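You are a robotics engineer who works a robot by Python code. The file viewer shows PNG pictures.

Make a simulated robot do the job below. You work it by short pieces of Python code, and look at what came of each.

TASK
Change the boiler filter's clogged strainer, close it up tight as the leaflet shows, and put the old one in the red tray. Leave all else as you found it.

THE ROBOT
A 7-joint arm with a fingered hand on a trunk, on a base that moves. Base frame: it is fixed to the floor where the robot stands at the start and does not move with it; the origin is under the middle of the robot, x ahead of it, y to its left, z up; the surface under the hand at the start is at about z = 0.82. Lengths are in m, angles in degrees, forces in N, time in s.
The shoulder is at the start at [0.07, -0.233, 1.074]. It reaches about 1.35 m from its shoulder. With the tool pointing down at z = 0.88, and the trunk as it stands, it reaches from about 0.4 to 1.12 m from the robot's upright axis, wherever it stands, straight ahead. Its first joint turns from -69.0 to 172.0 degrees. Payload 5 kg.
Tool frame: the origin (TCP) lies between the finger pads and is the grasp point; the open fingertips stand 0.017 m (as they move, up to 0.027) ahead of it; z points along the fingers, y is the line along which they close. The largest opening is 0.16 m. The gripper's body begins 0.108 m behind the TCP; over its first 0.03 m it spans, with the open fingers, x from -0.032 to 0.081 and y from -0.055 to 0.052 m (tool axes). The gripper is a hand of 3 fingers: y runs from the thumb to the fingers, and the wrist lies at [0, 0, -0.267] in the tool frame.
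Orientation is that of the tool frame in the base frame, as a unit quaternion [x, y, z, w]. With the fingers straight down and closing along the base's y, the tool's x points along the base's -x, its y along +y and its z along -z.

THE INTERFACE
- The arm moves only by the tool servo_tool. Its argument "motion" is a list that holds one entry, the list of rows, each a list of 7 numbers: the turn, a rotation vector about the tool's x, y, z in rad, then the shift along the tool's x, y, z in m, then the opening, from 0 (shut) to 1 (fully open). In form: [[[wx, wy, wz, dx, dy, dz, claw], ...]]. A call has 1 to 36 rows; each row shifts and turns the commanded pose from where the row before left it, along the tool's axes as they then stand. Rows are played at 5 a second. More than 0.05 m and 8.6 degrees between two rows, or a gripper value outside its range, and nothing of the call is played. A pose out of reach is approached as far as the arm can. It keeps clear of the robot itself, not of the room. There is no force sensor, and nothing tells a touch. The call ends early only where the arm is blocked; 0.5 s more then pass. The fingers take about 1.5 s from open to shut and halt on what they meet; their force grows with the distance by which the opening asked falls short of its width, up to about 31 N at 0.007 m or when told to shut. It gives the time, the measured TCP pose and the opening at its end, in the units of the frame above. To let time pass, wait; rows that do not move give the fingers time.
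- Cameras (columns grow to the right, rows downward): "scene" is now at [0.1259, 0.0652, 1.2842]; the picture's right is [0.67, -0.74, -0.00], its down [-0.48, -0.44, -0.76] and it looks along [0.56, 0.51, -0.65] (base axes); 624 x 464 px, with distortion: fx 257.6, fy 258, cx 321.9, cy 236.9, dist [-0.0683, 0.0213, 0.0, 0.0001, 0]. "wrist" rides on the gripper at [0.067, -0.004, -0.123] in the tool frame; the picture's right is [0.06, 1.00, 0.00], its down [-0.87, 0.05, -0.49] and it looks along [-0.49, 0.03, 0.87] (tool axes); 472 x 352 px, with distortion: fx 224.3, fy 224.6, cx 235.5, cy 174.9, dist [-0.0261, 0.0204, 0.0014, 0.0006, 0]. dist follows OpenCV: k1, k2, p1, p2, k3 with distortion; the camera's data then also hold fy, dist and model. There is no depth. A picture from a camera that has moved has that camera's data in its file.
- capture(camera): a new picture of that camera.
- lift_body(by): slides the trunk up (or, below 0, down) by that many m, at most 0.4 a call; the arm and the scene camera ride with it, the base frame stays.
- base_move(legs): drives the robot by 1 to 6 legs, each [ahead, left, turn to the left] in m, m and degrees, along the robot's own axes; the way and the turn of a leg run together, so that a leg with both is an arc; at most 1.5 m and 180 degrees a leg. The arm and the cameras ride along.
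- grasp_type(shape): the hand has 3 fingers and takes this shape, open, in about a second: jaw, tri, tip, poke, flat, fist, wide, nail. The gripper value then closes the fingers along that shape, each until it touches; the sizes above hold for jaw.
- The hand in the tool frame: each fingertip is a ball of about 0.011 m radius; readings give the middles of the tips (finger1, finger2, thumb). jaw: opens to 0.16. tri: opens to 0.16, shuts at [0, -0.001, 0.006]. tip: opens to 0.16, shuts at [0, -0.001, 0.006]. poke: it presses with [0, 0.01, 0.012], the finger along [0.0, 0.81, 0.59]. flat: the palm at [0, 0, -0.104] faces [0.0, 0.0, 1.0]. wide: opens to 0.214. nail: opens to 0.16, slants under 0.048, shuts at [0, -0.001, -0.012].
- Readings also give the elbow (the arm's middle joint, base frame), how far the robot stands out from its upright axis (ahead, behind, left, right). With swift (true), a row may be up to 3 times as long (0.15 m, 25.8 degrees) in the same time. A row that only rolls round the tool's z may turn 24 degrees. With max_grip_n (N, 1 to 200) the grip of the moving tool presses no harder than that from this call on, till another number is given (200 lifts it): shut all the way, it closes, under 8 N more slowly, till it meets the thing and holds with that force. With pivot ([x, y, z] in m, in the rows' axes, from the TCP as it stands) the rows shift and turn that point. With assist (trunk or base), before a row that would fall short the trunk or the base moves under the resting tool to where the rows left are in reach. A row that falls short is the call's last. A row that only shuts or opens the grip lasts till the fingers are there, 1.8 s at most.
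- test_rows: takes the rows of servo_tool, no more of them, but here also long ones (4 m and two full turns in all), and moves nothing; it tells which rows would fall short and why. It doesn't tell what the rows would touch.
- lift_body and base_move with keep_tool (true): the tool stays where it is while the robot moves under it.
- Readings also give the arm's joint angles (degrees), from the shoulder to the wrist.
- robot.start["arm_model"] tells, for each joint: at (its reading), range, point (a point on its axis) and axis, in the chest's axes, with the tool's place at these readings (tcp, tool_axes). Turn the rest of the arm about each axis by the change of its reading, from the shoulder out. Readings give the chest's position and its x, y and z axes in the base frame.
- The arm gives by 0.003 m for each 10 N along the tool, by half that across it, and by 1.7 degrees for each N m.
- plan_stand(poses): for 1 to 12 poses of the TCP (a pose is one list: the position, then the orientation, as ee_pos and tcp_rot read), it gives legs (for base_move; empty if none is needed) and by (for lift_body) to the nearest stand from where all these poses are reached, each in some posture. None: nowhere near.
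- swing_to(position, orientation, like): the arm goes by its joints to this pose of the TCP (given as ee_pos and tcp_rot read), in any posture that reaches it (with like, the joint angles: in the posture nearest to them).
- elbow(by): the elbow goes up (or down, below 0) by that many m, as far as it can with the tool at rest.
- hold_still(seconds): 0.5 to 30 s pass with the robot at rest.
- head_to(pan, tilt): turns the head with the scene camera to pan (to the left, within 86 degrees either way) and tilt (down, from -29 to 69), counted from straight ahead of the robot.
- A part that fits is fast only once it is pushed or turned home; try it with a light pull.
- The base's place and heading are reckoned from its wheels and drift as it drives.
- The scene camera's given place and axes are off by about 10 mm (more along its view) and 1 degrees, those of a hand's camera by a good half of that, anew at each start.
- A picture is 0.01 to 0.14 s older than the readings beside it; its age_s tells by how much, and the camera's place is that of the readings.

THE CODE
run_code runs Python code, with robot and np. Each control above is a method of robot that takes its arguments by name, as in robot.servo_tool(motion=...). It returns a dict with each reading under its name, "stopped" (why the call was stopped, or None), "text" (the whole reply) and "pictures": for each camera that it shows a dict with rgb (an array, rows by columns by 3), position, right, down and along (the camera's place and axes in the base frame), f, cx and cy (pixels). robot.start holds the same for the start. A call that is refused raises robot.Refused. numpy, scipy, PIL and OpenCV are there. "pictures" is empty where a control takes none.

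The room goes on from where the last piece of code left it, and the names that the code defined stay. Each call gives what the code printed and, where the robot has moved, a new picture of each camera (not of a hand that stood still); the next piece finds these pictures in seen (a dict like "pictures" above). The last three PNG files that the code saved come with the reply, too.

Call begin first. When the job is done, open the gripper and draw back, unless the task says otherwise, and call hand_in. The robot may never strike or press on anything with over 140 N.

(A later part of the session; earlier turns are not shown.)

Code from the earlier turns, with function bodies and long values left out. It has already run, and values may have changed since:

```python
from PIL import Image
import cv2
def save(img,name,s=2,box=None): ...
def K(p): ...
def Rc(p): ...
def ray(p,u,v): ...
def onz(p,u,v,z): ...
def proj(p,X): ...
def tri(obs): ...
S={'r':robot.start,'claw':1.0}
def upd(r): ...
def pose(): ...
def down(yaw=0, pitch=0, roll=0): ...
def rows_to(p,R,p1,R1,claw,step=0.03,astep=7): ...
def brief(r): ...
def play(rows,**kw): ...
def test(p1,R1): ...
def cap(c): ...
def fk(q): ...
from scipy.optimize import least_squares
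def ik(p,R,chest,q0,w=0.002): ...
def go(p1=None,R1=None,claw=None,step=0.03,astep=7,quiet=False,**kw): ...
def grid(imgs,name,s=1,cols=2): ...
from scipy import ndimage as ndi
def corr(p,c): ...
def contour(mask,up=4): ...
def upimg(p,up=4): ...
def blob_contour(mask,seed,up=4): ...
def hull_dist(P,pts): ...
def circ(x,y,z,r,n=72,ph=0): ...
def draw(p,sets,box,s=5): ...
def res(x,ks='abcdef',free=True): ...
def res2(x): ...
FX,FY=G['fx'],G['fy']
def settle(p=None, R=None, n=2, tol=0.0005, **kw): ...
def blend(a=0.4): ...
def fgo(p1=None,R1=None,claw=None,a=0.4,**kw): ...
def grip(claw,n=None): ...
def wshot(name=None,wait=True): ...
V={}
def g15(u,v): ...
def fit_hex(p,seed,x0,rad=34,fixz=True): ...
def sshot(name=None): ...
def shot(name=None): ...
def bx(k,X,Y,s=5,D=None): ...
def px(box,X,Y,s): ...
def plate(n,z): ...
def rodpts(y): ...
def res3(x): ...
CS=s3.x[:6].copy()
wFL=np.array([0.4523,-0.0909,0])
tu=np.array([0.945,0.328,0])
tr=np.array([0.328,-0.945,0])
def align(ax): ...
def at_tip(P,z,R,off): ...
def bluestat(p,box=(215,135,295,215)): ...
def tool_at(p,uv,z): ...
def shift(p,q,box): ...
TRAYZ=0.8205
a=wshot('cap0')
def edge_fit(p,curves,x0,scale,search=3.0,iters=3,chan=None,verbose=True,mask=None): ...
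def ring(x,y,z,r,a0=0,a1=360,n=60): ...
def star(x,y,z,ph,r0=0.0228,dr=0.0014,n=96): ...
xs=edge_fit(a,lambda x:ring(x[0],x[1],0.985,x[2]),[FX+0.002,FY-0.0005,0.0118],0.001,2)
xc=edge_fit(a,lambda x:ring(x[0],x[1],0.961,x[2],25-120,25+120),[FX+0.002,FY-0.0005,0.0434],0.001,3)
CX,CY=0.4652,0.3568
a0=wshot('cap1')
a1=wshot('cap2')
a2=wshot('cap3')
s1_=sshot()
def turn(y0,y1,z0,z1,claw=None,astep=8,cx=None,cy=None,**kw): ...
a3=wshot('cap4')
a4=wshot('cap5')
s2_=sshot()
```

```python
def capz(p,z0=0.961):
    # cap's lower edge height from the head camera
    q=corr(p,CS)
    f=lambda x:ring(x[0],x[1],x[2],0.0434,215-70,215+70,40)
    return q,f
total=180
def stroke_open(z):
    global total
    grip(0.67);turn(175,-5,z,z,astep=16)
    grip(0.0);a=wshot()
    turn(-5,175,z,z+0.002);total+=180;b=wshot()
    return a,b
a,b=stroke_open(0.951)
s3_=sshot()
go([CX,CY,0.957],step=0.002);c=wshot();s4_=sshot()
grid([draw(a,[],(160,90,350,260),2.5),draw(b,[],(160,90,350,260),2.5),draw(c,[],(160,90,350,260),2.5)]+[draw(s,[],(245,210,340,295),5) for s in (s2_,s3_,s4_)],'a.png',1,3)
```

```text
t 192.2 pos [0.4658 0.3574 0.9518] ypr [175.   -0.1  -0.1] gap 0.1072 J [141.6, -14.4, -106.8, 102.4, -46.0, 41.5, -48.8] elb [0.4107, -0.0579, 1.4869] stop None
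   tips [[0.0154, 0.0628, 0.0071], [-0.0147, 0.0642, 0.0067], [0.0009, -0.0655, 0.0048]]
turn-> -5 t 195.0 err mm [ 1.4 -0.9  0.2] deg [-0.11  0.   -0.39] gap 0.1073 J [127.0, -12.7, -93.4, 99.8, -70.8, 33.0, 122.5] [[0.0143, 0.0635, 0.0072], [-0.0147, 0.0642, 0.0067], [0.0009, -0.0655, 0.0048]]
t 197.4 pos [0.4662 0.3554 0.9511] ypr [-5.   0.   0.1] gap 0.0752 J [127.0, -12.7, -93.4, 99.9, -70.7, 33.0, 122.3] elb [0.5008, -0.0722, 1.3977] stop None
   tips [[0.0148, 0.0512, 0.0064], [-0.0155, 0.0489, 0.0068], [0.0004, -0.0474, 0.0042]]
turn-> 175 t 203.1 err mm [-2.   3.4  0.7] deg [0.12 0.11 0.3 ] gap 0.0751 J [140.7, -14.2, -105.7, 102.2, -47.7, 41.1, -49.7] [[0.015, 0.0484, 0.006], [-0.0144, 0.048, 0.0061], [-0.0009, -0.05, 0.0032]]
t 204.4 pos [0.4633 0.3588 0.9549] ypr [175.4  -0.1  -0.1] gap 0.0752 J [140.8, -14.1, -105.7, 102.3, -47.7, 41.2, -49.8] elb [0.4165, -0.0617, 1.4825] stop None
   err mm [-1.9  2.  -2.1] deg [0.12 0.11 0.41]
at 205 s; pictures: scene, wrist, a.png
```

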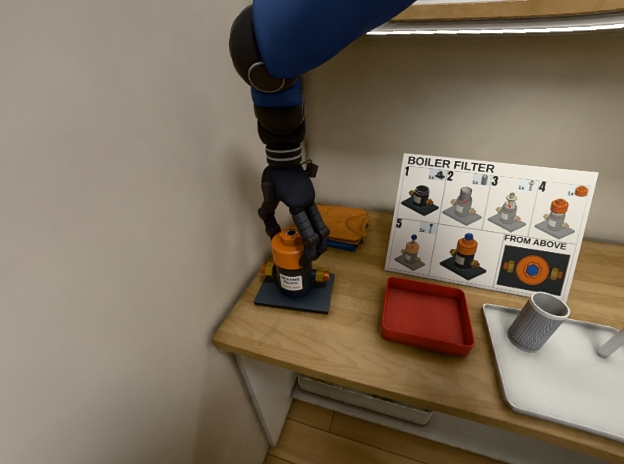

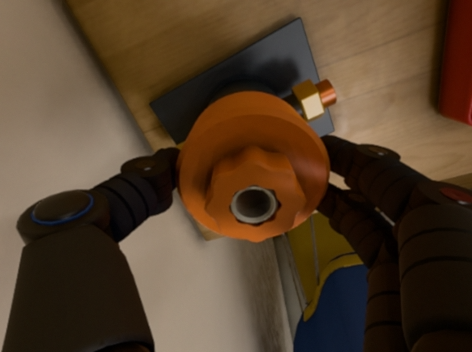

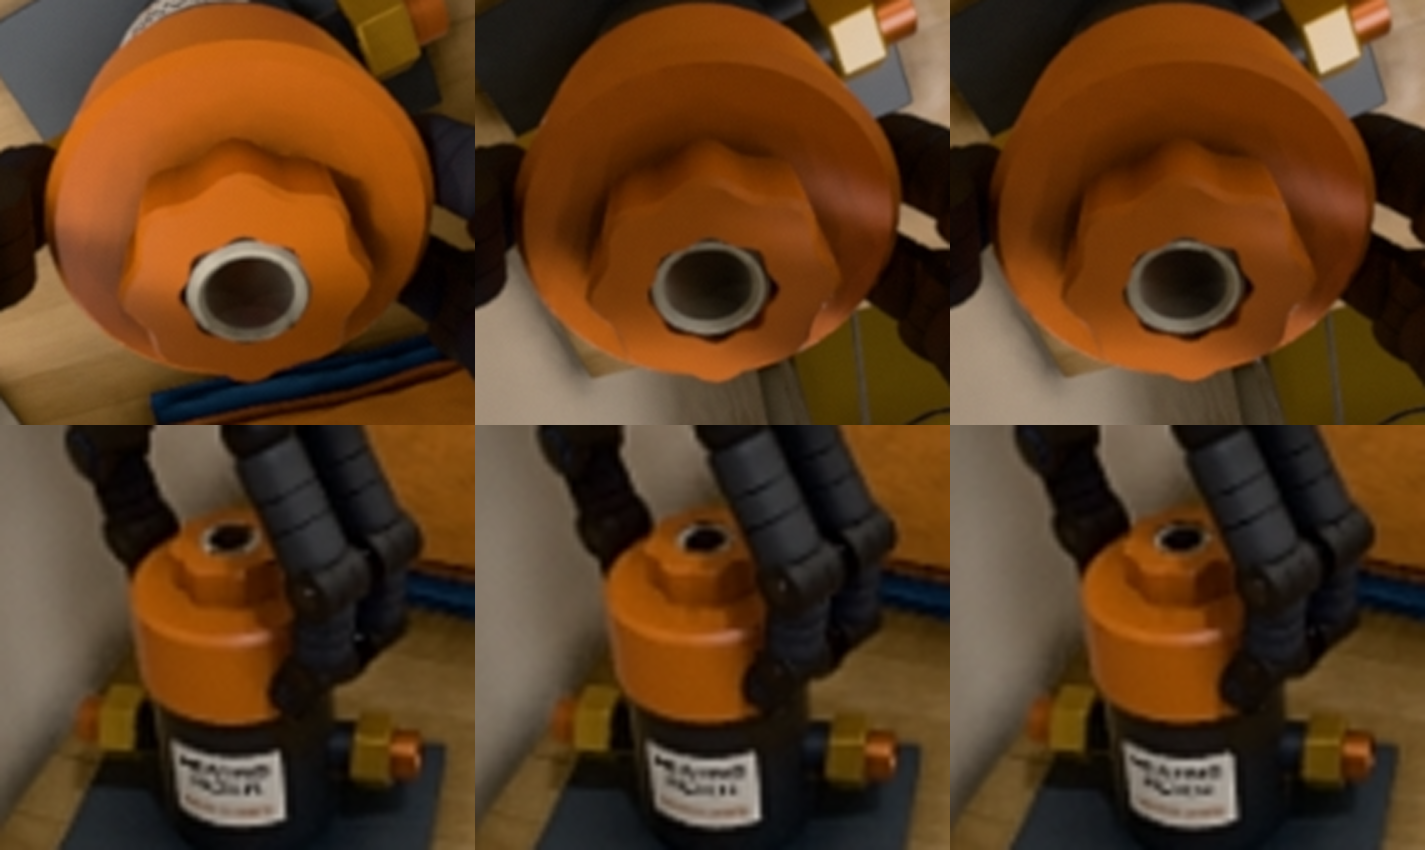

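```python
def holepos(p,box=(225,180,285,235)):
    I=p['rgb'][box[1]:box[3],box[0]:box[2]].astype(float);w=np.clip((0.45-(I[...,0]-I[...,2])/(I[...,0]+15))/0.15,0,1)
    yy,xx=np.mgrid[:w.shape[0],:w.shape[1]];return np.array([(w*xx).sum()/w.sum()+box[0],(w*yy).sum()/w.sum()+box[1],w.sum()]).round(1)
go([CX,CY,0.953],step=0.002)
grip(0.67);turn(175,-5,0.953,0.953,astep=16)
grip(0.0);ims=[];z=0.953
a=wshot();ims.append(draw(a,[],(160,90,350,260),2.5));print(holepos(a))
for y in (-5,40,85,130):
    turn(y,y+45,z+0.002,z+0.0025);z+=0.0005;total+=45;a=wshot();print(total,pose()[0],holepos(a));ims.append(draw(a,[],(160,90,350,260),2.5))
go([CX,CY,z+0.005],step=0.002);a=wshot();print(holepos(a));ims.append(draw(a,[],(160,90,350,260),2.5))
grid(ims,'a.png',1,3)
```

```text
t 205.7 pos [0.4631 0.3592 0.9544] ypr [175.3  -0.1  -0.1] gap 0.0751 J [140.7, -14.2, -105.7, 102.2, -47.8, 41.1, -49.7] elb [0.4176, -0.0606, 1.4849] stop None
   err mm [-2.1  2.4  1.4] deg [0.12 0.11 0.3 ]
t 207.5 pos [0.464  0.3565 0.9557] ypr [175.1  -0.1  -0.1] gap 0.1074 J [140.7, -14.0, -105.7, 102.3, -47.9, 41.1, -49.6] elb [0.4157, -0.064, 1.4824] stop None
   tips [[0.015, 0.0627, 0.0069], [-0.0144, 0.0651, 0.0069], [0.0007, -0.0659, 0.0051]]
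turn-> -5 t 210.4 err mm [ 0.6 -1.1  2.2] deg [-0.12 -0.11 -0.16] gap 0.1074 J [128.8, -12.8, -94.8, 100.0, -68.4, 34.3, 123.0] [[0.015, 0.0627, 0.0069], [-0.0144, 0.0651, 0.0069], [0.0007, -0.0659, 0.0051]]
t 212.7 pos [0.4659 0.3559 0.9547] ypr [-5.2 -0.1 -0.1] gap 0.0754 J [128.8, -12.8, -94.8, 100.0, -68.5, 34.2, 123.1] elb [0.4957, -0.0723, 1.4107] stop None
   tips [[0.0142, 0.0497, 0.0063], [-0.015, 0.0481, 0.0062], [0.0001, -0.0489, 0.0052]]
[256.4 204.2 711. ]
turn-> 40 t 214.8 err mm [1.8 0.6 0. ] deg [ 0.04 -0.11  0.24] gap 0.0754 J [133.5, -13.1, -99.1, 100.8, -60.8, 37.2, 80.3] [[0.0142, 0.0497, 0.0063], [-0.015, 0.0481, 0.0062], [0.0001, -0.0489, 0.0052]]
405 [0.467  0.3573 0.9555] [ 255.   204.4 1328.3]
turn-> 85 t 216.8 err mm [ 0.3  1.2 -1. ] deg [ 0.24 -0.09  0.13] gap 0.0754 J [138.7, -13.7, -103.7, 101.8, -51.8, 39.9, 38.8] [[0.0142, 0.0497, 0.0063], [-0.015, 0.0481, 0.0062], [0.0001, -0.0489, 0.0052]]
450 [0.4655 0.358  0.955 ] [ 253.7  205.4 1162.3]
turn-> 130 t 218.9 err mm [-0.8  2.4  0.2] deg [ 0.26  0.01 -0.31] gap 0.0754 J [141.3, -14.1, -106.0, 102.2, -47.0, 41.4, -4.0] [[0.0142, 0.0497, 0.0063], [-0.015, 0.0481, 0.0062], [0.0004, -0.0503, 0.0047]]
495 [0.4644 0.3592 0.9567] [255.1 208.2 506.7]
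turn-> 175 t 221.0 err mm [-0.7  2.3 -1. ] deg [0.12 0.22 0.3 ] gap 0.0754 J [142.0, -14.2, -106.7, 102.4, -45.5, 41.8, -48.8] [[0.0143, 0.0475, 0.0059], [-0.015, 0.0481, 0.0062], [0.0004, -0.0503, 0.0047]]
540 [0.4645 0.3592 0.9561] [251.1 207.4 505.6]
t 221.9 pos [0.4644 0.3591 0.9563] ypr [175.3  -0.3   0. ] gap 0.0754 J [142.1, -14.2, -106.7, 102.4, -45.6, 41.9, -48.8] elb [0.4084, -0.0596, 1.4908] stop None
   err mm [-0.8  2.3 -3.7] deg [0.01 0.34 0.3 ]
[251.1 207.5 511.3]
at 222 s; pictures: scene, wrist, a.png
```

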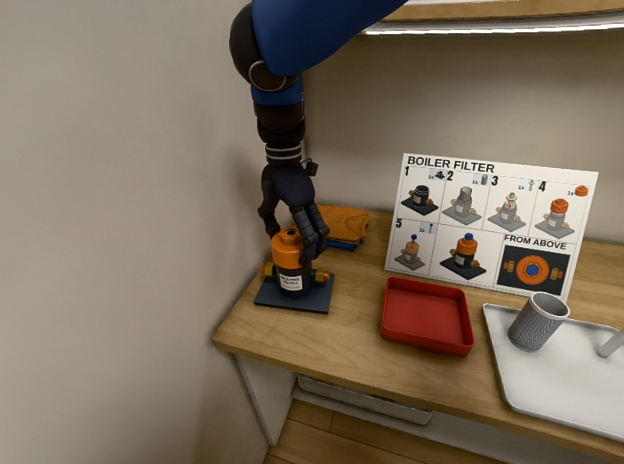

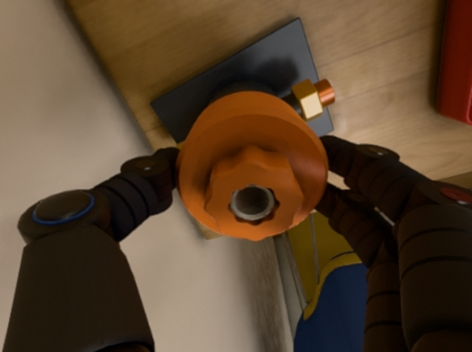

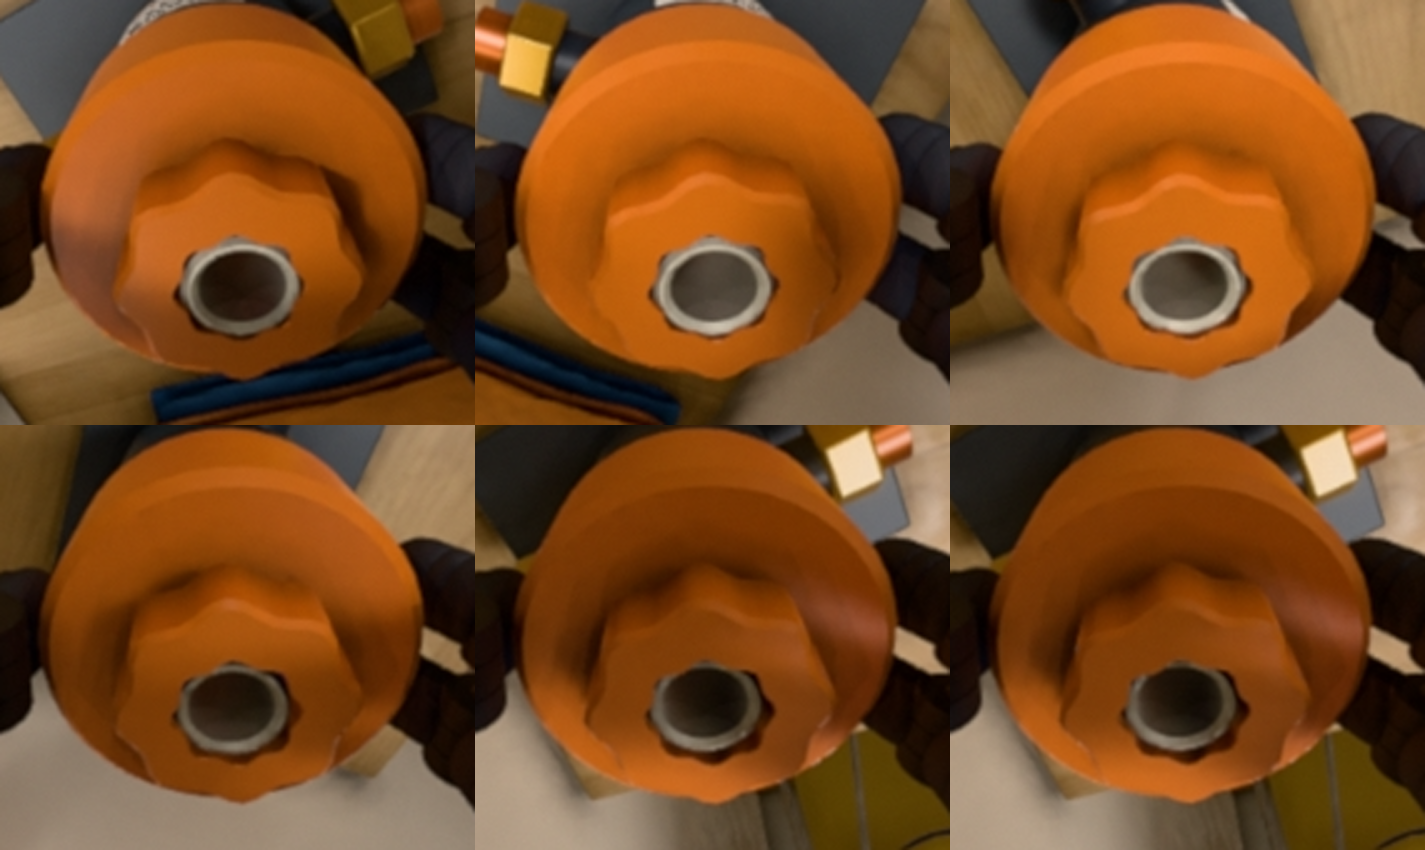

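```python
def half_open(z):
    global total
    go([CX,CY,z],step=0.002,quiet=True)
    grip(0.67);turn(175,-5,z,z,astep=16)
    grip(0.0);ims=[]
    a=wshot();ims.append(draw(a,[],(160,90,350,260),2.5));z0=pose()[0][2]
    for y in (-5,40,85,130):
        turn(y,y+45,z+0.003,z+0.0034);z+=0.0004;total+=45;a=wshot();print(total,'rise mm',round((pose()[0][2]-z0)*1000,1));ims.append(draw(a,[],(160,90,350,260),2.5))
    go([CX,CY,z+0.0055],step=0.002);a=wshot();print('rise mm',round((pose()[0][2]-z0)*1000,1));ims.append(draw(a,[],(160,90,350,260),2.5))
    grid(ims,'a.png',1,3)
half_open(0.954)
```

```text
t 225.0 pos [0.4648 0.3567 0.9554] ypr [175.   -0.1   0. ] gap 0.1079 J [142.0, -14.2, -106.8, 102.4, -45.7, 41.9, -48.8] elb [0.4084, -0.0586, 1.4916] stop None
   tips [[0.0151, 0.0634, 0.0073], [-0.0144, 0.0641, 0.0073], [0.0, -0.0655, 0.0052]]
turn-> -5 t 228.0 err mm [0.6 0.5 2.5] deg [ 0.    0.11 -0.5 ] gap 0.108 J [127.0, -12.7, -93.1, 99.6, -71.2, 33.2, 122.4] [[0.0151, 0.0634, 0.0073], [-0.0144, 0.0641, 0.0073], [0.0, -0.0655, 0.0052]]
t 230.3 pos [0.466  0.3569 0.9561] ypr [-5.4  0.   0. ] gap 0.0752 J [127.0, -12.6, -93.1, 99.7, -71.1, 33.2, 122.3] elb [0.5, -0.0736, 1.3941] stop None
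   tips [[0.0149, 0.0492, 0.0055], [-0.0153, 0.0484, 0.0068], [0.0002, -0.0483, 0.0052]]
turn-> 40 t 232.4 err mm [ 1.3  0.5 -1.2] deg [ 0.19 -0.18 -0.01] gap 0.0752 J [131.9, -12.8, -97.4, 100.6, -63.6, 36.1, 79.5] [[0.0149, 0.0492, 0.0055], [-0.0153, 0.0484, 0.0068], [0.0002, -0.0483, 0.0052]]
585 rise mm 0.1
turn-> 85 t 234.5 err mm [-0.4  2.  -1.3] deg [-0.16  0.01  0.13] gap 0.0752 J [137.2, -13.6, -102.2, 101.3, -54.9, 39.5, 37.5] [[0.0149, 0.0492, 0.0055], [-0.0153, 0.0484, 0.0068], [-0.0003, -0.0499, 0.0049]]
630 rise mm 0.4
turn-> 130 t 236.6 err mm [-0.3  3.  -1.1] deg [-0.   -0.   -0.16] gap 0.0752 J [141.8, -14.3, -106.3, 102.1, -46.6, 41.8, -4.0] [[0.0149, 0.0492, 0.0055], [-0.0153, 0.0484, 0.0068], [0.0001, -0.0501, 0.0051]]
675 rise mm 1.0
turn-> 175 t 238.7 err mm [-2.3  1.1 -0.9] deg [0.12 0.22 0.3 ] gap 0.0752 J [142.5, -14.2, -106.9, 102.5, -45.0, 42.2, -48.7] [[0.0149, 0.048, 0.0057], [-0.0155, 0.0468, 0.0053], [0.0001, -0.0501, 0.0051]]
720 rise mm 1.6
t 239.6 pos [0.4629 0.358  0.9578] ypr [175.3  -0.3  -0.1] gap 0.0752 J [142.5, -14.2, -106.9, 102.4, -45.0, 42.3, -48.7] elb [0.4039, -0.0604, 1.4915] stop None
   err mm [-2.3  1.2 -3.3] deg [0.13 0.34 0.3 ]
rise mm 1.8
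at 240 s; pictures: scene, wrist, a.png
```

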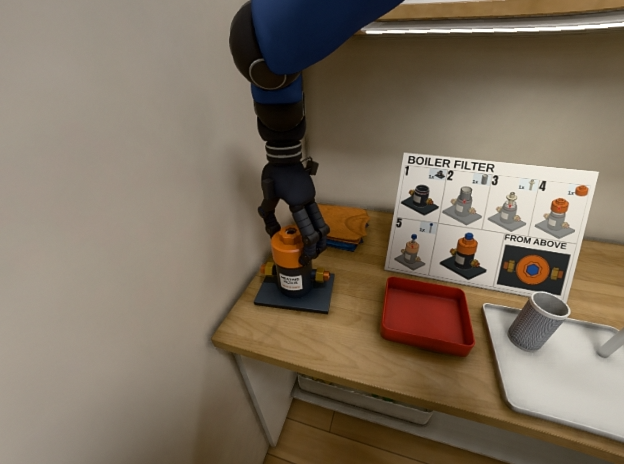

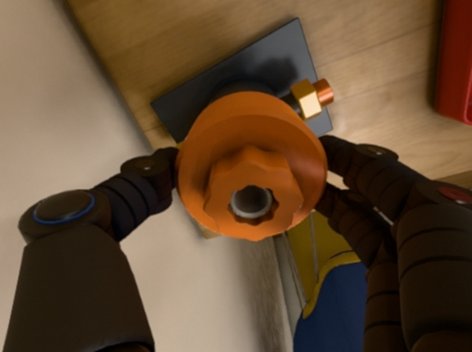

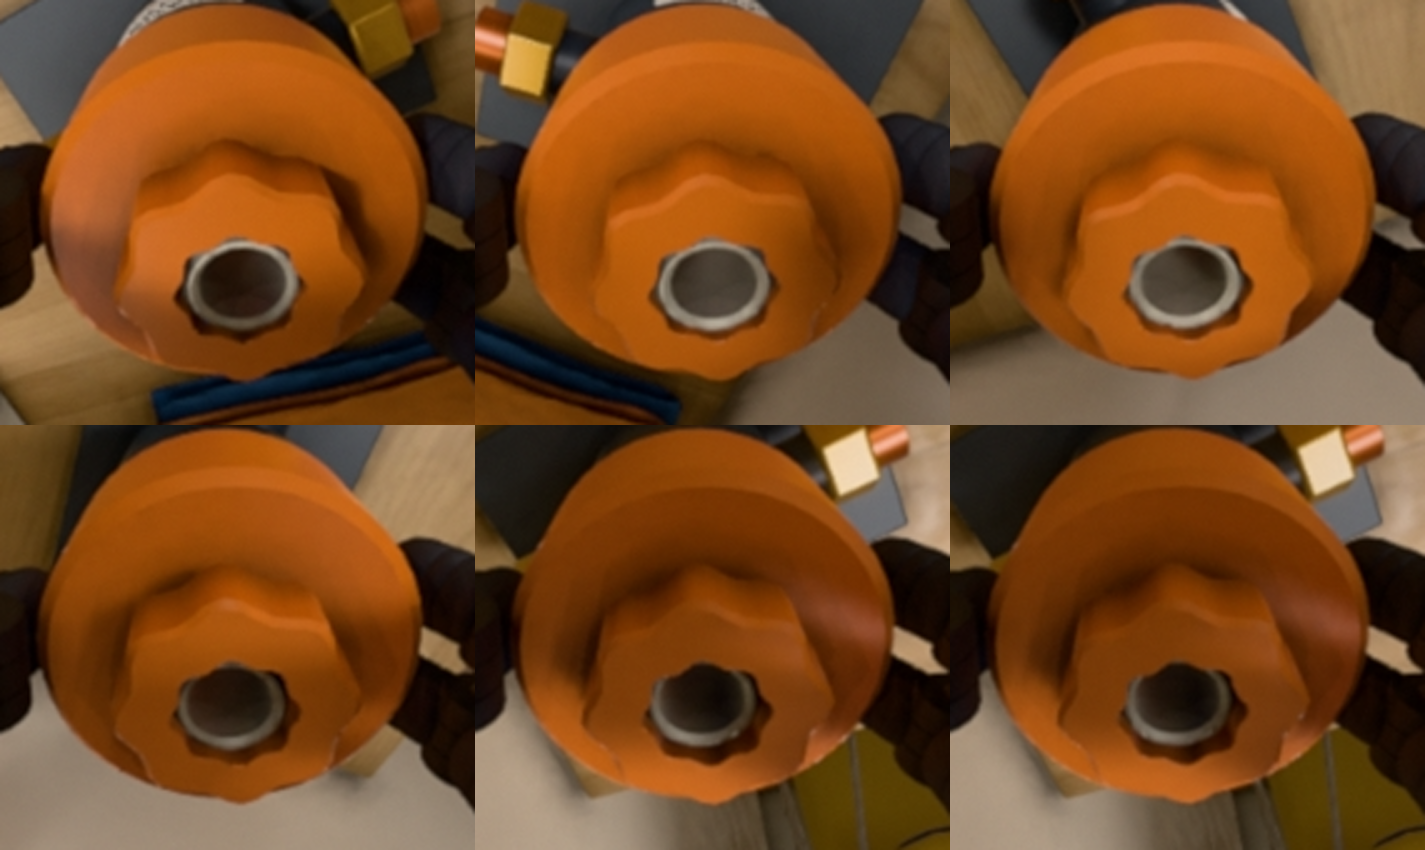

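```python
half_open(0.9555)
```

```text
t 242.8 pos [0.4651 0.3562 0.9582] ypr [175.   -0.2   0. ] gap 0.1067 J [140.4, -13.8, -105.1, 101.9, -49.2, 41.3, -50.3] elb [0.4224, -0.0642, 1.4818] stop None
   tips [[0.0149, 0.0627, 0.0073], [-0.015, 0.0633, 0.0064], [-0.0007, -0.0657, 0.0055]]
turn-> -5 t 245.7 err mm [ 1.6 -0.8  3.9] deg [-0.23  0.01 -0.62] gap 0.1068 J [128.2, -12.7, -93.9, 99.6, -69.9, 34.2, 122.7] [[0.0146, 0.0642, 0.0076], [-0.015, 0.0633, 0.0064], [-0.0007, -0.0657, 0.0055]]
t 248.0 pos [0.4663 0.3568 0.9577] ypr [-5.2 -0.  -0.1] gap 0.0751 J [128.2, -12.8, -93.9, 99.6, -69.8, 34.1, 122.5] elb [0.4985, -0.0727, 1.4063] stop None
   tips [[0.015, 0.0485, 0.0059], [-0.0147, 0.0468, 0.0057], [-0.0003, -0.0501, 0.0049]]
turn-> 40 t 250.1 err mm [0.  0.6 0.3] deg [ 0.22  0.08 -0.23] gap 0.0752 J [132.9, -12.8, -98.0, 100.8, -62.2, 36.9, 80.2] [[0.0148, 0.0492, 0.007], [-0.0147, 0.0477, 0.0057], [-0.0003, -0.0501, 0.0049]]
765 rise mm 1.5
turn-> 85 t 252.1 err mm [-0.9  1.4  0.3] deg [ 0.01  0.32 -0.19] gap 0.0751 J [138.3, -13.6, -103.1, 101.4, -53.0, 40.3, 38.5] [[0.0148, 0.0492, 0.007], [-0.0147, 0.0477, 0.0057], [-0.0003, -0.0501, 0.0049]]
810 rise mm 1.9
turn-> 130 t 254.2 err mm [-1.   1.8  0.3] deg [0.15 0.06 0.1 ] gap 0.0751 J [141.8, -14.1, -106.1, 102.1, -46.8, 41.9, -4.3] [[0.0147, 0.0477, 0.0065], [-0.0156, 0.0464, 0.0063], [-0.0003, -0.0501, 0.0049]]
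855 rise mm 2.2
turn-> 175 t 256.3 err mm [0.1 1.1 2.5] deg [-0.09  0.58 -0.16] gap 0.075 J [142.7, -14.2, -107.1, 102.1, -45.1, 42.9, -48.6] [[0.0147, 0.0477, 0.0065], [-0.0156, 0.0464, 0.0063], [-0.0003, -0.0501, 0.0049]]
900 rise mm 4.6
t 257.5 pos [0.4663 0.3559 0.9659] ypr [174.7  -0.3   0. ] gap 0.0748 J [142.9, -14.0, -107.0, 102.1, -45.2, 43.0, -48.6] elb [0.4018, -0.0617, 1.4969] stop None
   err mm [ 1.1 -0.9  3.3] deg [ 0.01  0.34 -0.27]
rise mm 8.3
at 258 s; pictures: scene, wrist, a.png
```

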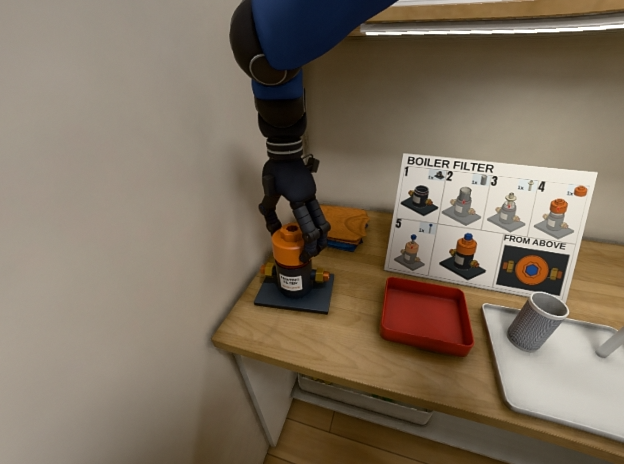

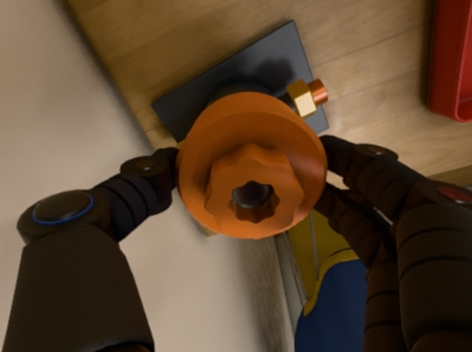

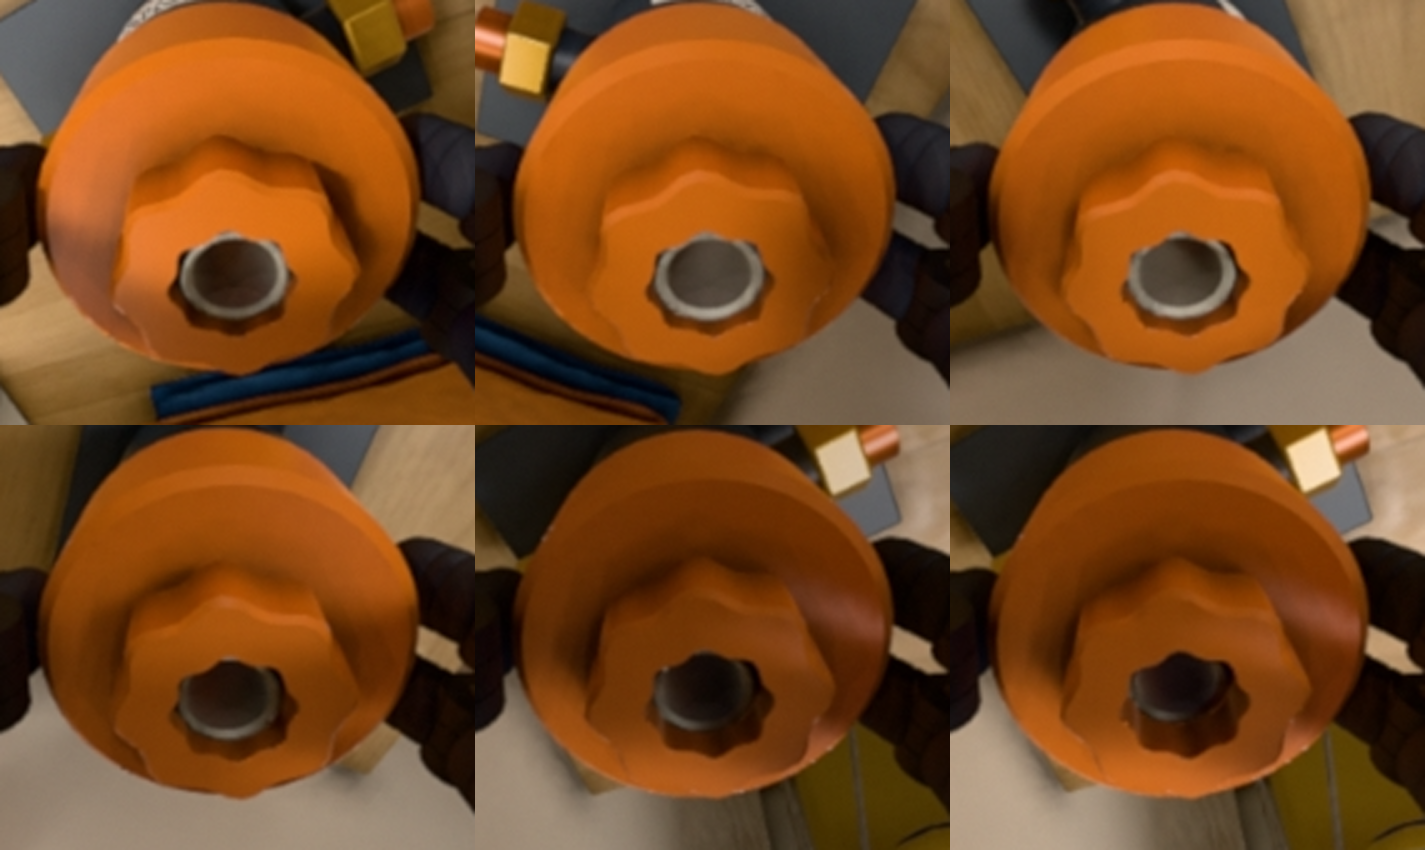

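```python
CAP_release=dict(meas=pose(),cmd=S['cmd'],img=seen['wrist'])
go([CX,CY,0.985],step=0.005);s1_=sshot()
go([CX,CY,1.045],step=0.01);s2_=sshot();a=wshot('capheld')
grid([draw(s,[],(245,170,340,295),6) for s in (s1_,s2_)],'a.png')
```

```text
t 259.4 pos [0.4653 0.3555 0.9884] ypr [174.7  -0.3   0. ] gap 0.0748 J [144.2, -13.4, -106.2, 101.1, -45.9, 45.1, -49.3] elb [0.3906, -0.0672, 1.5055] stop None
   err mm [ 0.1 -1.3  3.4] deg [ 0.01  0.34 -0.27]
t 261.1 pos [0.4652 0.3564 1.0498] ypr [174.7  -0.3   0. ] gap 0.0748 J [147.8, -12.1, -104.9, 98.3, -47.8, 50.8, -51.7] elb [0.3692, -0.0776, 1.526] stop None
   err mm [ 0.  -0.4  4.8] deg [ 0.01  0.34 -0.27]
at 262 s; pictures: scene, wrist, a.png
```

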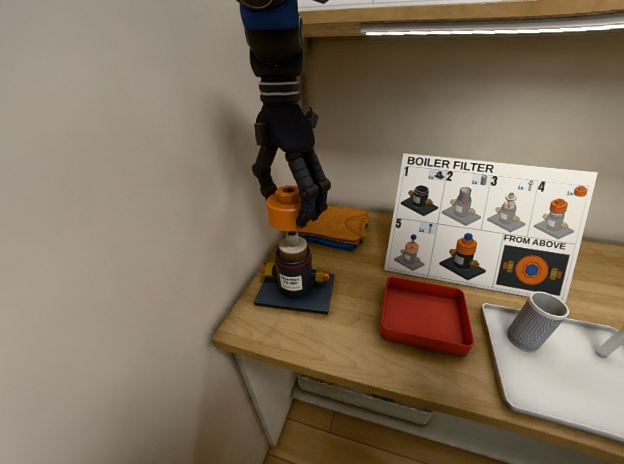

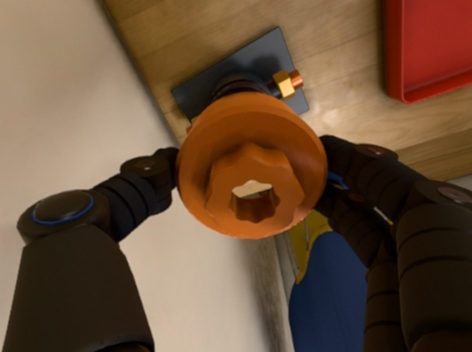

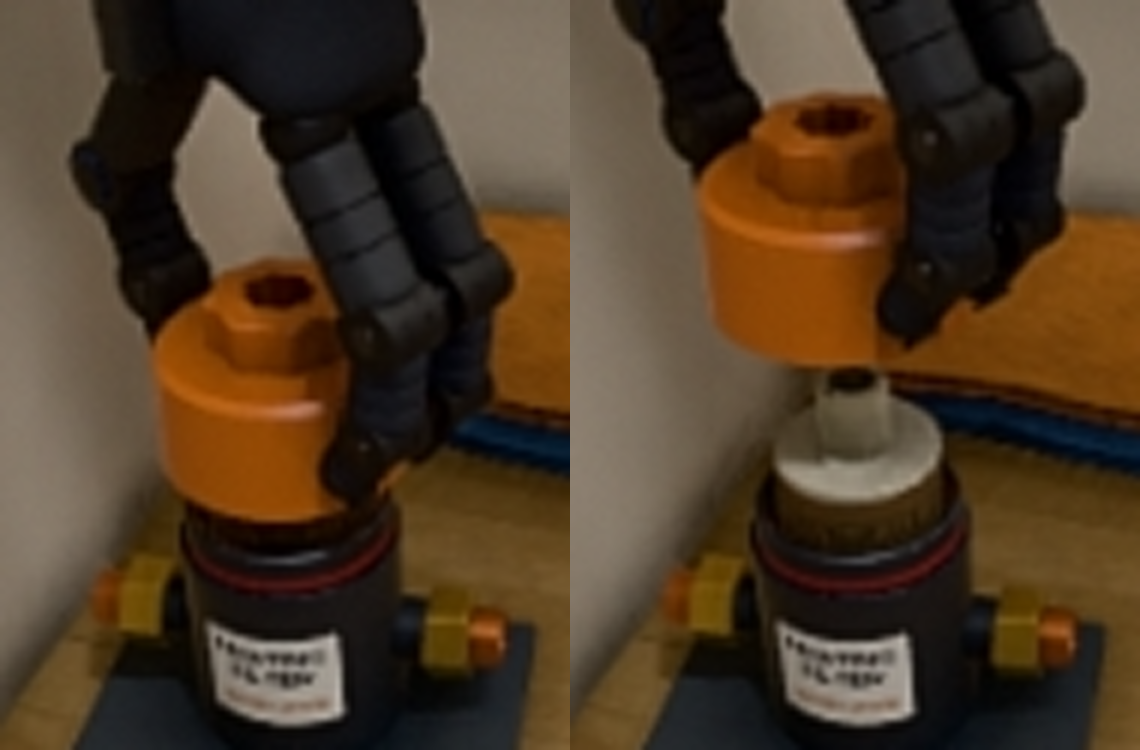

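```python
blend(0.8)
fgo([0.46,0.25,1.06],down(100),astep=8)
fgo([0.48,0.05,1.05],down(19),astep=8)
robot.head_to(pan=-5,tilt=40)
PCAP=wFL+0.058*tu+0.09*tr;print(PCAP)
fgo([PCAP[0]-0.01,PCAP[1],1.02],down(19))
fgo([PCAP[0],PCAP[1],0.90],down(19),step=0.02)
fgo([PCAP[0],PCAP[1],0.862],down(19),step=0.01)
a=wshot();sc=corr(sshot(),CS);tp=pose()[0];c=proj(sc,tp)[0].astype(int)
Image.fromarray(draw(sc,[proj(sc,circ(tp[0],tp[1],tp[2]-0.031,0.0434,36)),proj(sc,circ(tp[0],tp[1],TRAYZ,0.0434,36))],(c[0]-80,c[1]-90,c[0]+80,c[1]+50),6)).save('a.png')
```

```text
t 264.4 pos [0.4597 0.2492 1.0594] ypr [100.3   0.1   0.1] gap 0.0748 J [140.0, -0.5, -95.7, 109.0, -63.9, 44.5, 17.3] elb [0.432, -0.1918, 1.5006] stop None
   err mm [-0.3 -0.8 -0.6] deg [-0.09  0.07  0.3 ]
t 267.3 pos [0.479  0.0498 1.0474] ypr [19.1  0.  -0.1] gap 0.0748 J [138.0, 19.5, -96.8, 125.0, -69.5, 42.0, 91.5] elb [0.4353, -0.3851, 1.4774] stop None
   err mm [-1.  -0.2 -2.6] deg [-0.11 -0.02  0.11]
[ 0.5366 -0.1569  0.    ]
t 270.9 pos [ 0.5275 -0.1589  1.0207] ypr [19.2 -0.3  0.2] gap 0.0748 J [145.7, 38.5, -115.0, 131.0, -70.8, 39.2, 70.6] elb [0.3436, -0.5556, 1.4464] stop None
   err mm [ 0.9 -2.   0.7] deg [ 0.26 -0.19  0.23]
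t 272.8 pos [ 0.5363 -0.1561  0.899 ] ypr [19.2 -0.2  0.1] gap 0.0748 J [135.6, 37.5, -119.0, 135.2, -65.7, 25.0, 74.7] elb [0.41, -0.5453, 1.3984] stop None
   err mm [-0.3  0.8 -1. ] deg [ 0.15 -0.21  0.23]
t 274.1 pos [ 0.5369 -0.1571  0.8621] ypr [18.9  0.   0. ] gap 0.0748 J [132.7, 37.0, -120.5, 135.7, -64.7, 21.0, 75.5] elb [0.4227, -0.5474, 1.3801] stop None
   err mm [ 0.3 -0.2  0.1] deg [ 0.    0.   -0.11]
at 275 s; pictures: scene, wrist, a.png
```

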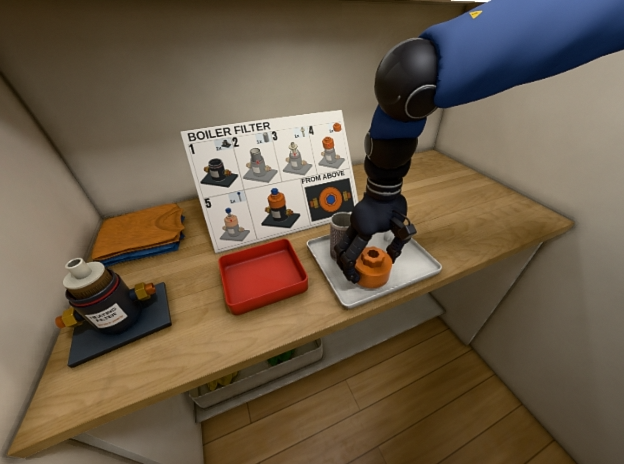

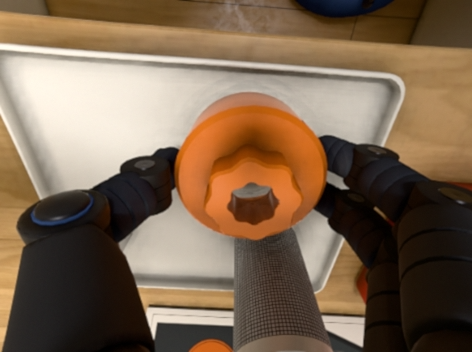

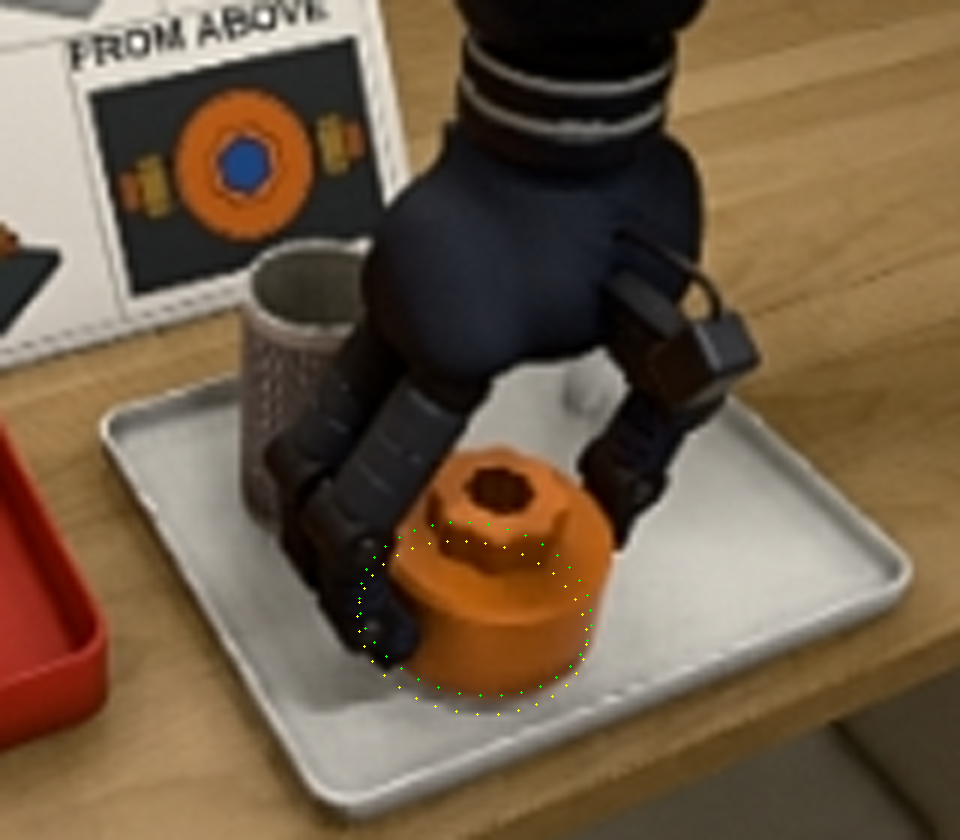

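```python
def motion(p,q,box):
    A=cv2.cvtColor(p['rgb'][box[1]:box[3],box[0]:box[2]],cv2.COLOR_RGB2GRAY).astype(np.float32)
    B=cv2.cvtColor(q['rgb'][box[1]:box[3],box[0]:box[2]],cv2.COLOR_RGB2GRAY).astype(np.float32)
    M=np.eye(2,3,dtype=np.float32)
    try: cc,M=cv2.findTransformECC(A,B,M,cv2.MOTION_TRANSLATION,(3,60,1e-5),None,3)
    except Exception as e: return np.array([np.nan]*2)
    return M[:,2]
def lower(zs,box,hbox=None,stop=0.35):
    prev=wshot();first=None;zp=S['cmd'][0][2]
    for z in zs:
        p=S['cmd'][0].copy();p[2]=z;go(p,quiet=True,step=0.004);a=wshot()
        m=motion(prev,a,box);k=np.hypot(*m)/((zp-z)*1000);zp=z
        h=motion(prev,a,hbox) if hbox else np.zeros(2)
        print('cmd',round(z,4),'meas',pose()[0],'bg px/mm',round(k,2),m.round(2),'held',h.round(2));prev=a
        if first is None: first=k
        elif k<stop*first: print('contact');return True
    return False
lower(np.arange(0.858,0.846,-0.0015),(340,55,420,115),(190,100,320,230))
```

```text
cmd 0.858 meas [ 0.5377 -0.1591  0.8586] bg px/mm 1.04 [4.16 0.5 ] held [-0.02 -0.08]
cmd 0.8565 meas [ 0.5372 -0.1562  0.857 ] bg px/mm 0.63 [ 0.94 -0.05] held [-0.01 -0.01]
cmd 0.855 meas [ 0.5371 -0.1574  0.8549] bg px/mm 1.04 [1.55 0.2 ] held [ 0.01 -0.  ]
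cmd 0.8535 meas [ 0.5373 -0.1568  0.8537] bg px/mm 1.09 [1.63 0.16] held [-0.01 -0.02]
cmd 0.852 meas [ 0.5382 -0.1575  0.8537] bg px/mm 1.6 [2.24 0.83] held [-0.01 -0.  ]
cmd 0.8505 meas [ 0.5384 -0.1565  0.8513] bg px/mm 0.75 [ 1.11 -0.16] held [-0.21  0.58]
cmd 0.849 meas [ 0.5385 -0.1563  0.851 ] bg px/mm 0.2 [ 0.3  -0.03] held [-0.15  0.22]
contact
at 282 s; pictures: scene, wrist
```

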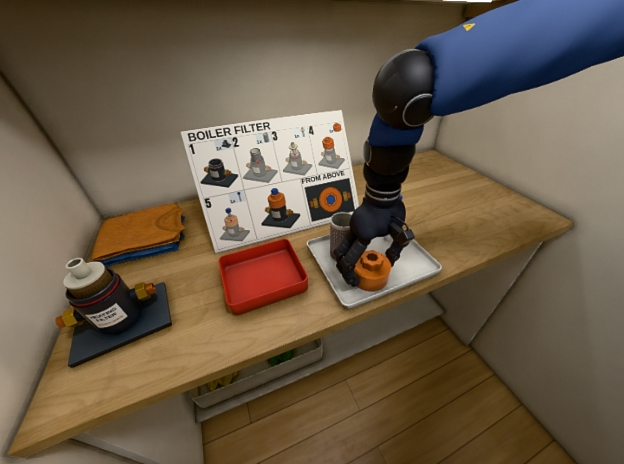

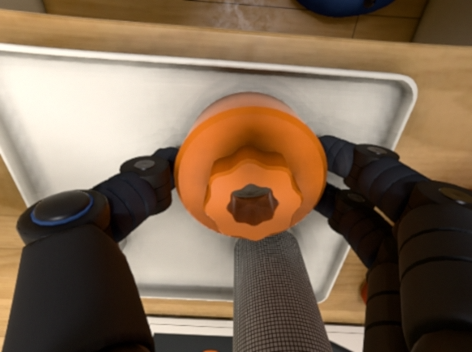

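```python
go([S['cmd'][0][0],S['cmd'][0][1],0.8505],quiet=True)
grip(0.64);a=wshot('capdown');CAP_down=dict(meas=pose(),cmd=S['cmd'])
fgo(S['cmd'][0]+[0,0,0.06],step=0.02)
fgo([PCAP[0]-0.01,PCAP[1],1.02]);sA=sshot();wshot('traytop')
fgo([0.49,0.15,1.07],down(25),0.35)
robot.head_to(pan=38,tilt=35)
fgo([CX,CY,1.06],down(25))
fgo([CX,CY,1.02],down(25))
a=wshot('slv0');sc=corr(sshot(),CS);c=proj(sc,[FX,FY,0.93])[0].astype(int)
grid([draw(a,[],(180,60,320,200),5),draw(sc,[],(c[0]-50,c[1]-55,c[0]+50,c[1]+45),7)],'a.png')
save(V['traytop']['rgb'],'b.png',2)
```

```text
t 284.7 pos [ 0.5384 -0.1565  0.8505] ypr [18.9 -0.1 -0. ] gap 0.0986 J [131.3, 36.8, -120.7, 135.8, -64.5, 19.5, 75.6] elb [0.4381, -0.543, 1.3722] stop None
   tips [[0.0149, 0.0613, 0.0059], [-0.0144, 0.0602, 0.0055], [0.0004, -0.0631, 0.0056]]
t 286.6 pos [ 0.5386 -0.157   0.9109] ypr [18.8 -0.1 -0. ] gap 0.0986 J [136.9, 37.4, -118.9, 134.5, -66.1, 26.7, 74.5] elb [0.4005, -0.5484, 1.4015] stop None
   err mm [ 1.9 -0.   0.4] deg [ 0.02 -0.11 -0.2 ]
t 287.9 pos [ 0.5261 -0.1577  1.0188] ypr [18.9 -0.1  0.1] gap 0.0986 J [145.8, 38.1, -115.2, 131.1, -70.5, 39.3, 71.2] elb [0.3419, -0.5516, 1.4481] stop None
   err mm [-0.5 -0.8 -1.2] deg [ 0.12 -0.05 -0.01]
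t 291.0 pos [0.4902 0.1509 1.0707] ypr [25.   0.2 -0.1] gap 0.056 J [142.4, 8.9, -100.4, 115.0, -63.0, 45.6, 87.5] elb [0.4196, -0.2826, 1.514] stop None
   err mm [0.2 0.9 0.7] deg [-0.16  0.2  -0.04]
t 294.4 pos [0.4653 0.3592 1.06  ] ypr [25.   0.2 -0.1] gap 0.0559 J [142.1, -11.6, -98.1, 95.9, -61.5, 48.1, 91.4] elb [0.4077, -0.0861, 1.4998] stop None
   err mm [0.1 2.4 0. ] deg [-0.16  0.2  -0.04]
t 295.3 pos [0.4653 0.3563 1.0198] ypr [25.1  0.1 -0.1] gap 0.0559 J [139.0, -11.9, -98.5, 98.2, -60.8, 43.9, 93.3] elb [0.4306, -0.079, 1.4802] stop None
   err mm [ 0.1 -0.5 -0.2] deg [-0.14  0.09  0.07]
at 296 s; pictures: scene, wrist, a.png, b.png
```

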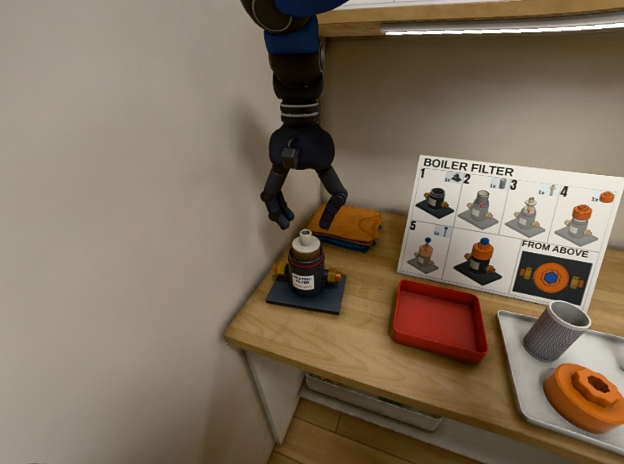

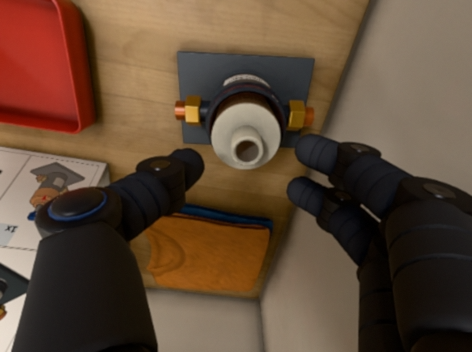

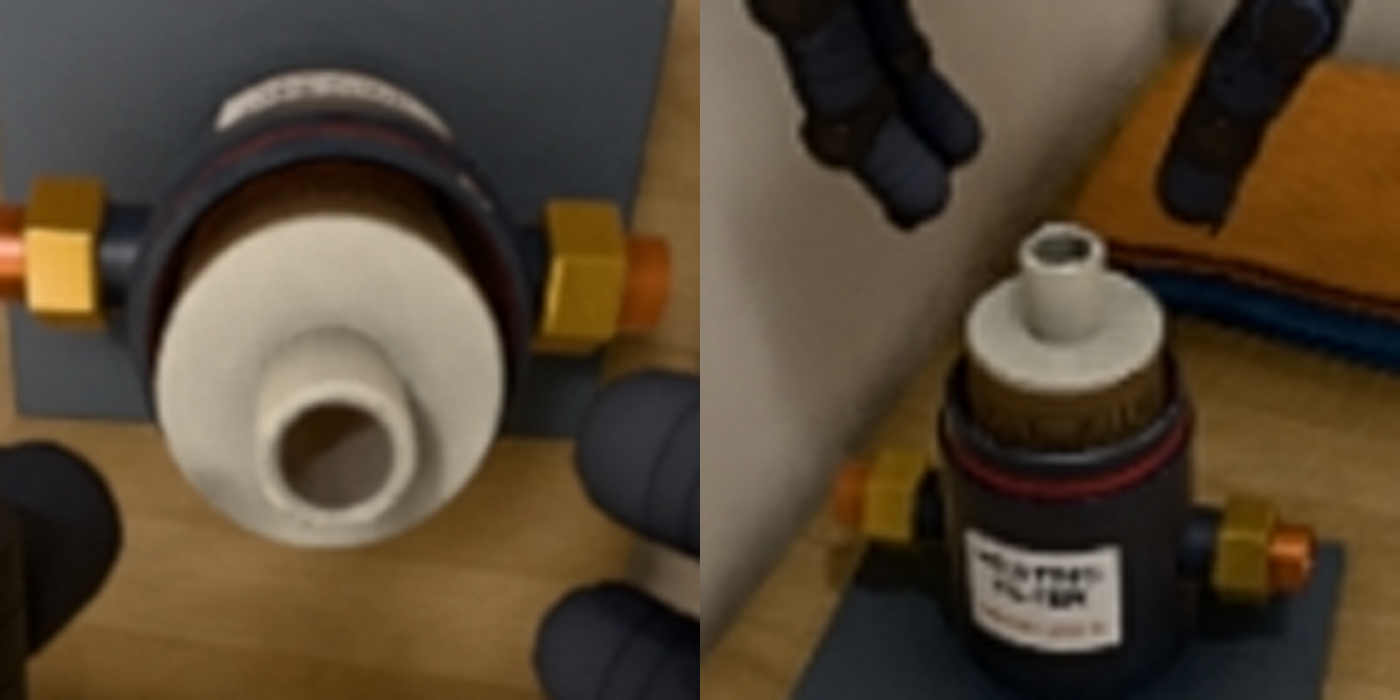

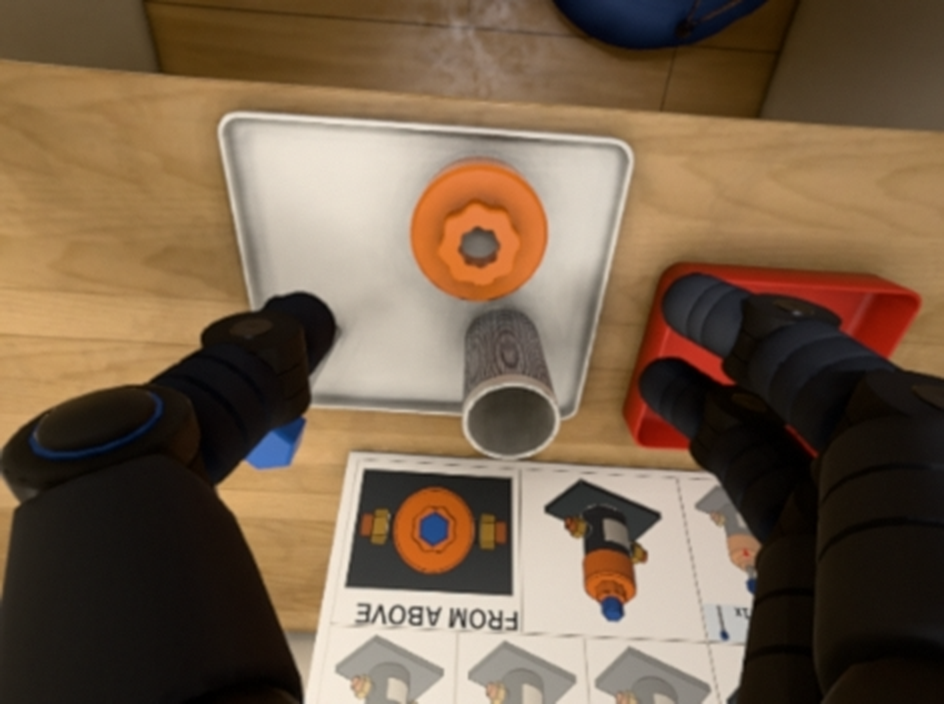

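```python
b1=(180,60);b2=(c[0]-50,c[1]-55)
print('neck top',tri([(a,*px(b1,336,453,5)),(sc,*px(b2,1063-700,250,7))]))
print('flange',tri([(a,*px(b1,331,385,5)),(sc,*px(b2,1065-700,326,7))]))
xn=edge_fit(a,lambda x:ring(x[0],x[1],0.985,x[2]),[CX,CY,0.0088],0.001,3)
xf=edge_fit(a,lambda x:ring(x[0],x[1],0.959,x[2]),[xn[0],xn[1],0.029],0.001,3)
print(a['tcp'][0],S['cmd'][0])
sets=lambda p:[proj(p,circ(xn[0],xn[1],0.985,0.0118,24)),proj(p,circ(xf[0],xf[1],0.959,xf[2],36)),proj(p,circ(xf[0],xf[1],0.935,0.0365,36)),proj(p,circ(xf[0],xf[1],0.935,0.033,36))]
grid([draw(a,sets(a),(180,60,320,200),5),draw(sc,sets(sc),(c[0]-50,c[1]-55,c[0]+50,c[1]+45),7)],'a.png')
```

```text
neck top (array([0.4667, 0.3558, 0.983 ]), [array([-0.0975,  0.0297]), array([-0.0375,  0.0053])])
flange (array([0.4652, 0.3553, 0.9565]), [array([-0.0133,  0.004 ]), array([-0.0056,  0.0007])])
fit [0.4665 0.3555 0.0089] med res 0.19 n 60
fit [0.4659 0.3552 0.0295] med res 0.17 n 60
[0.4657 0.3564 1.0199] [0.4652 0.3566 1.0199]
at 296 s; pictures: a.png
```

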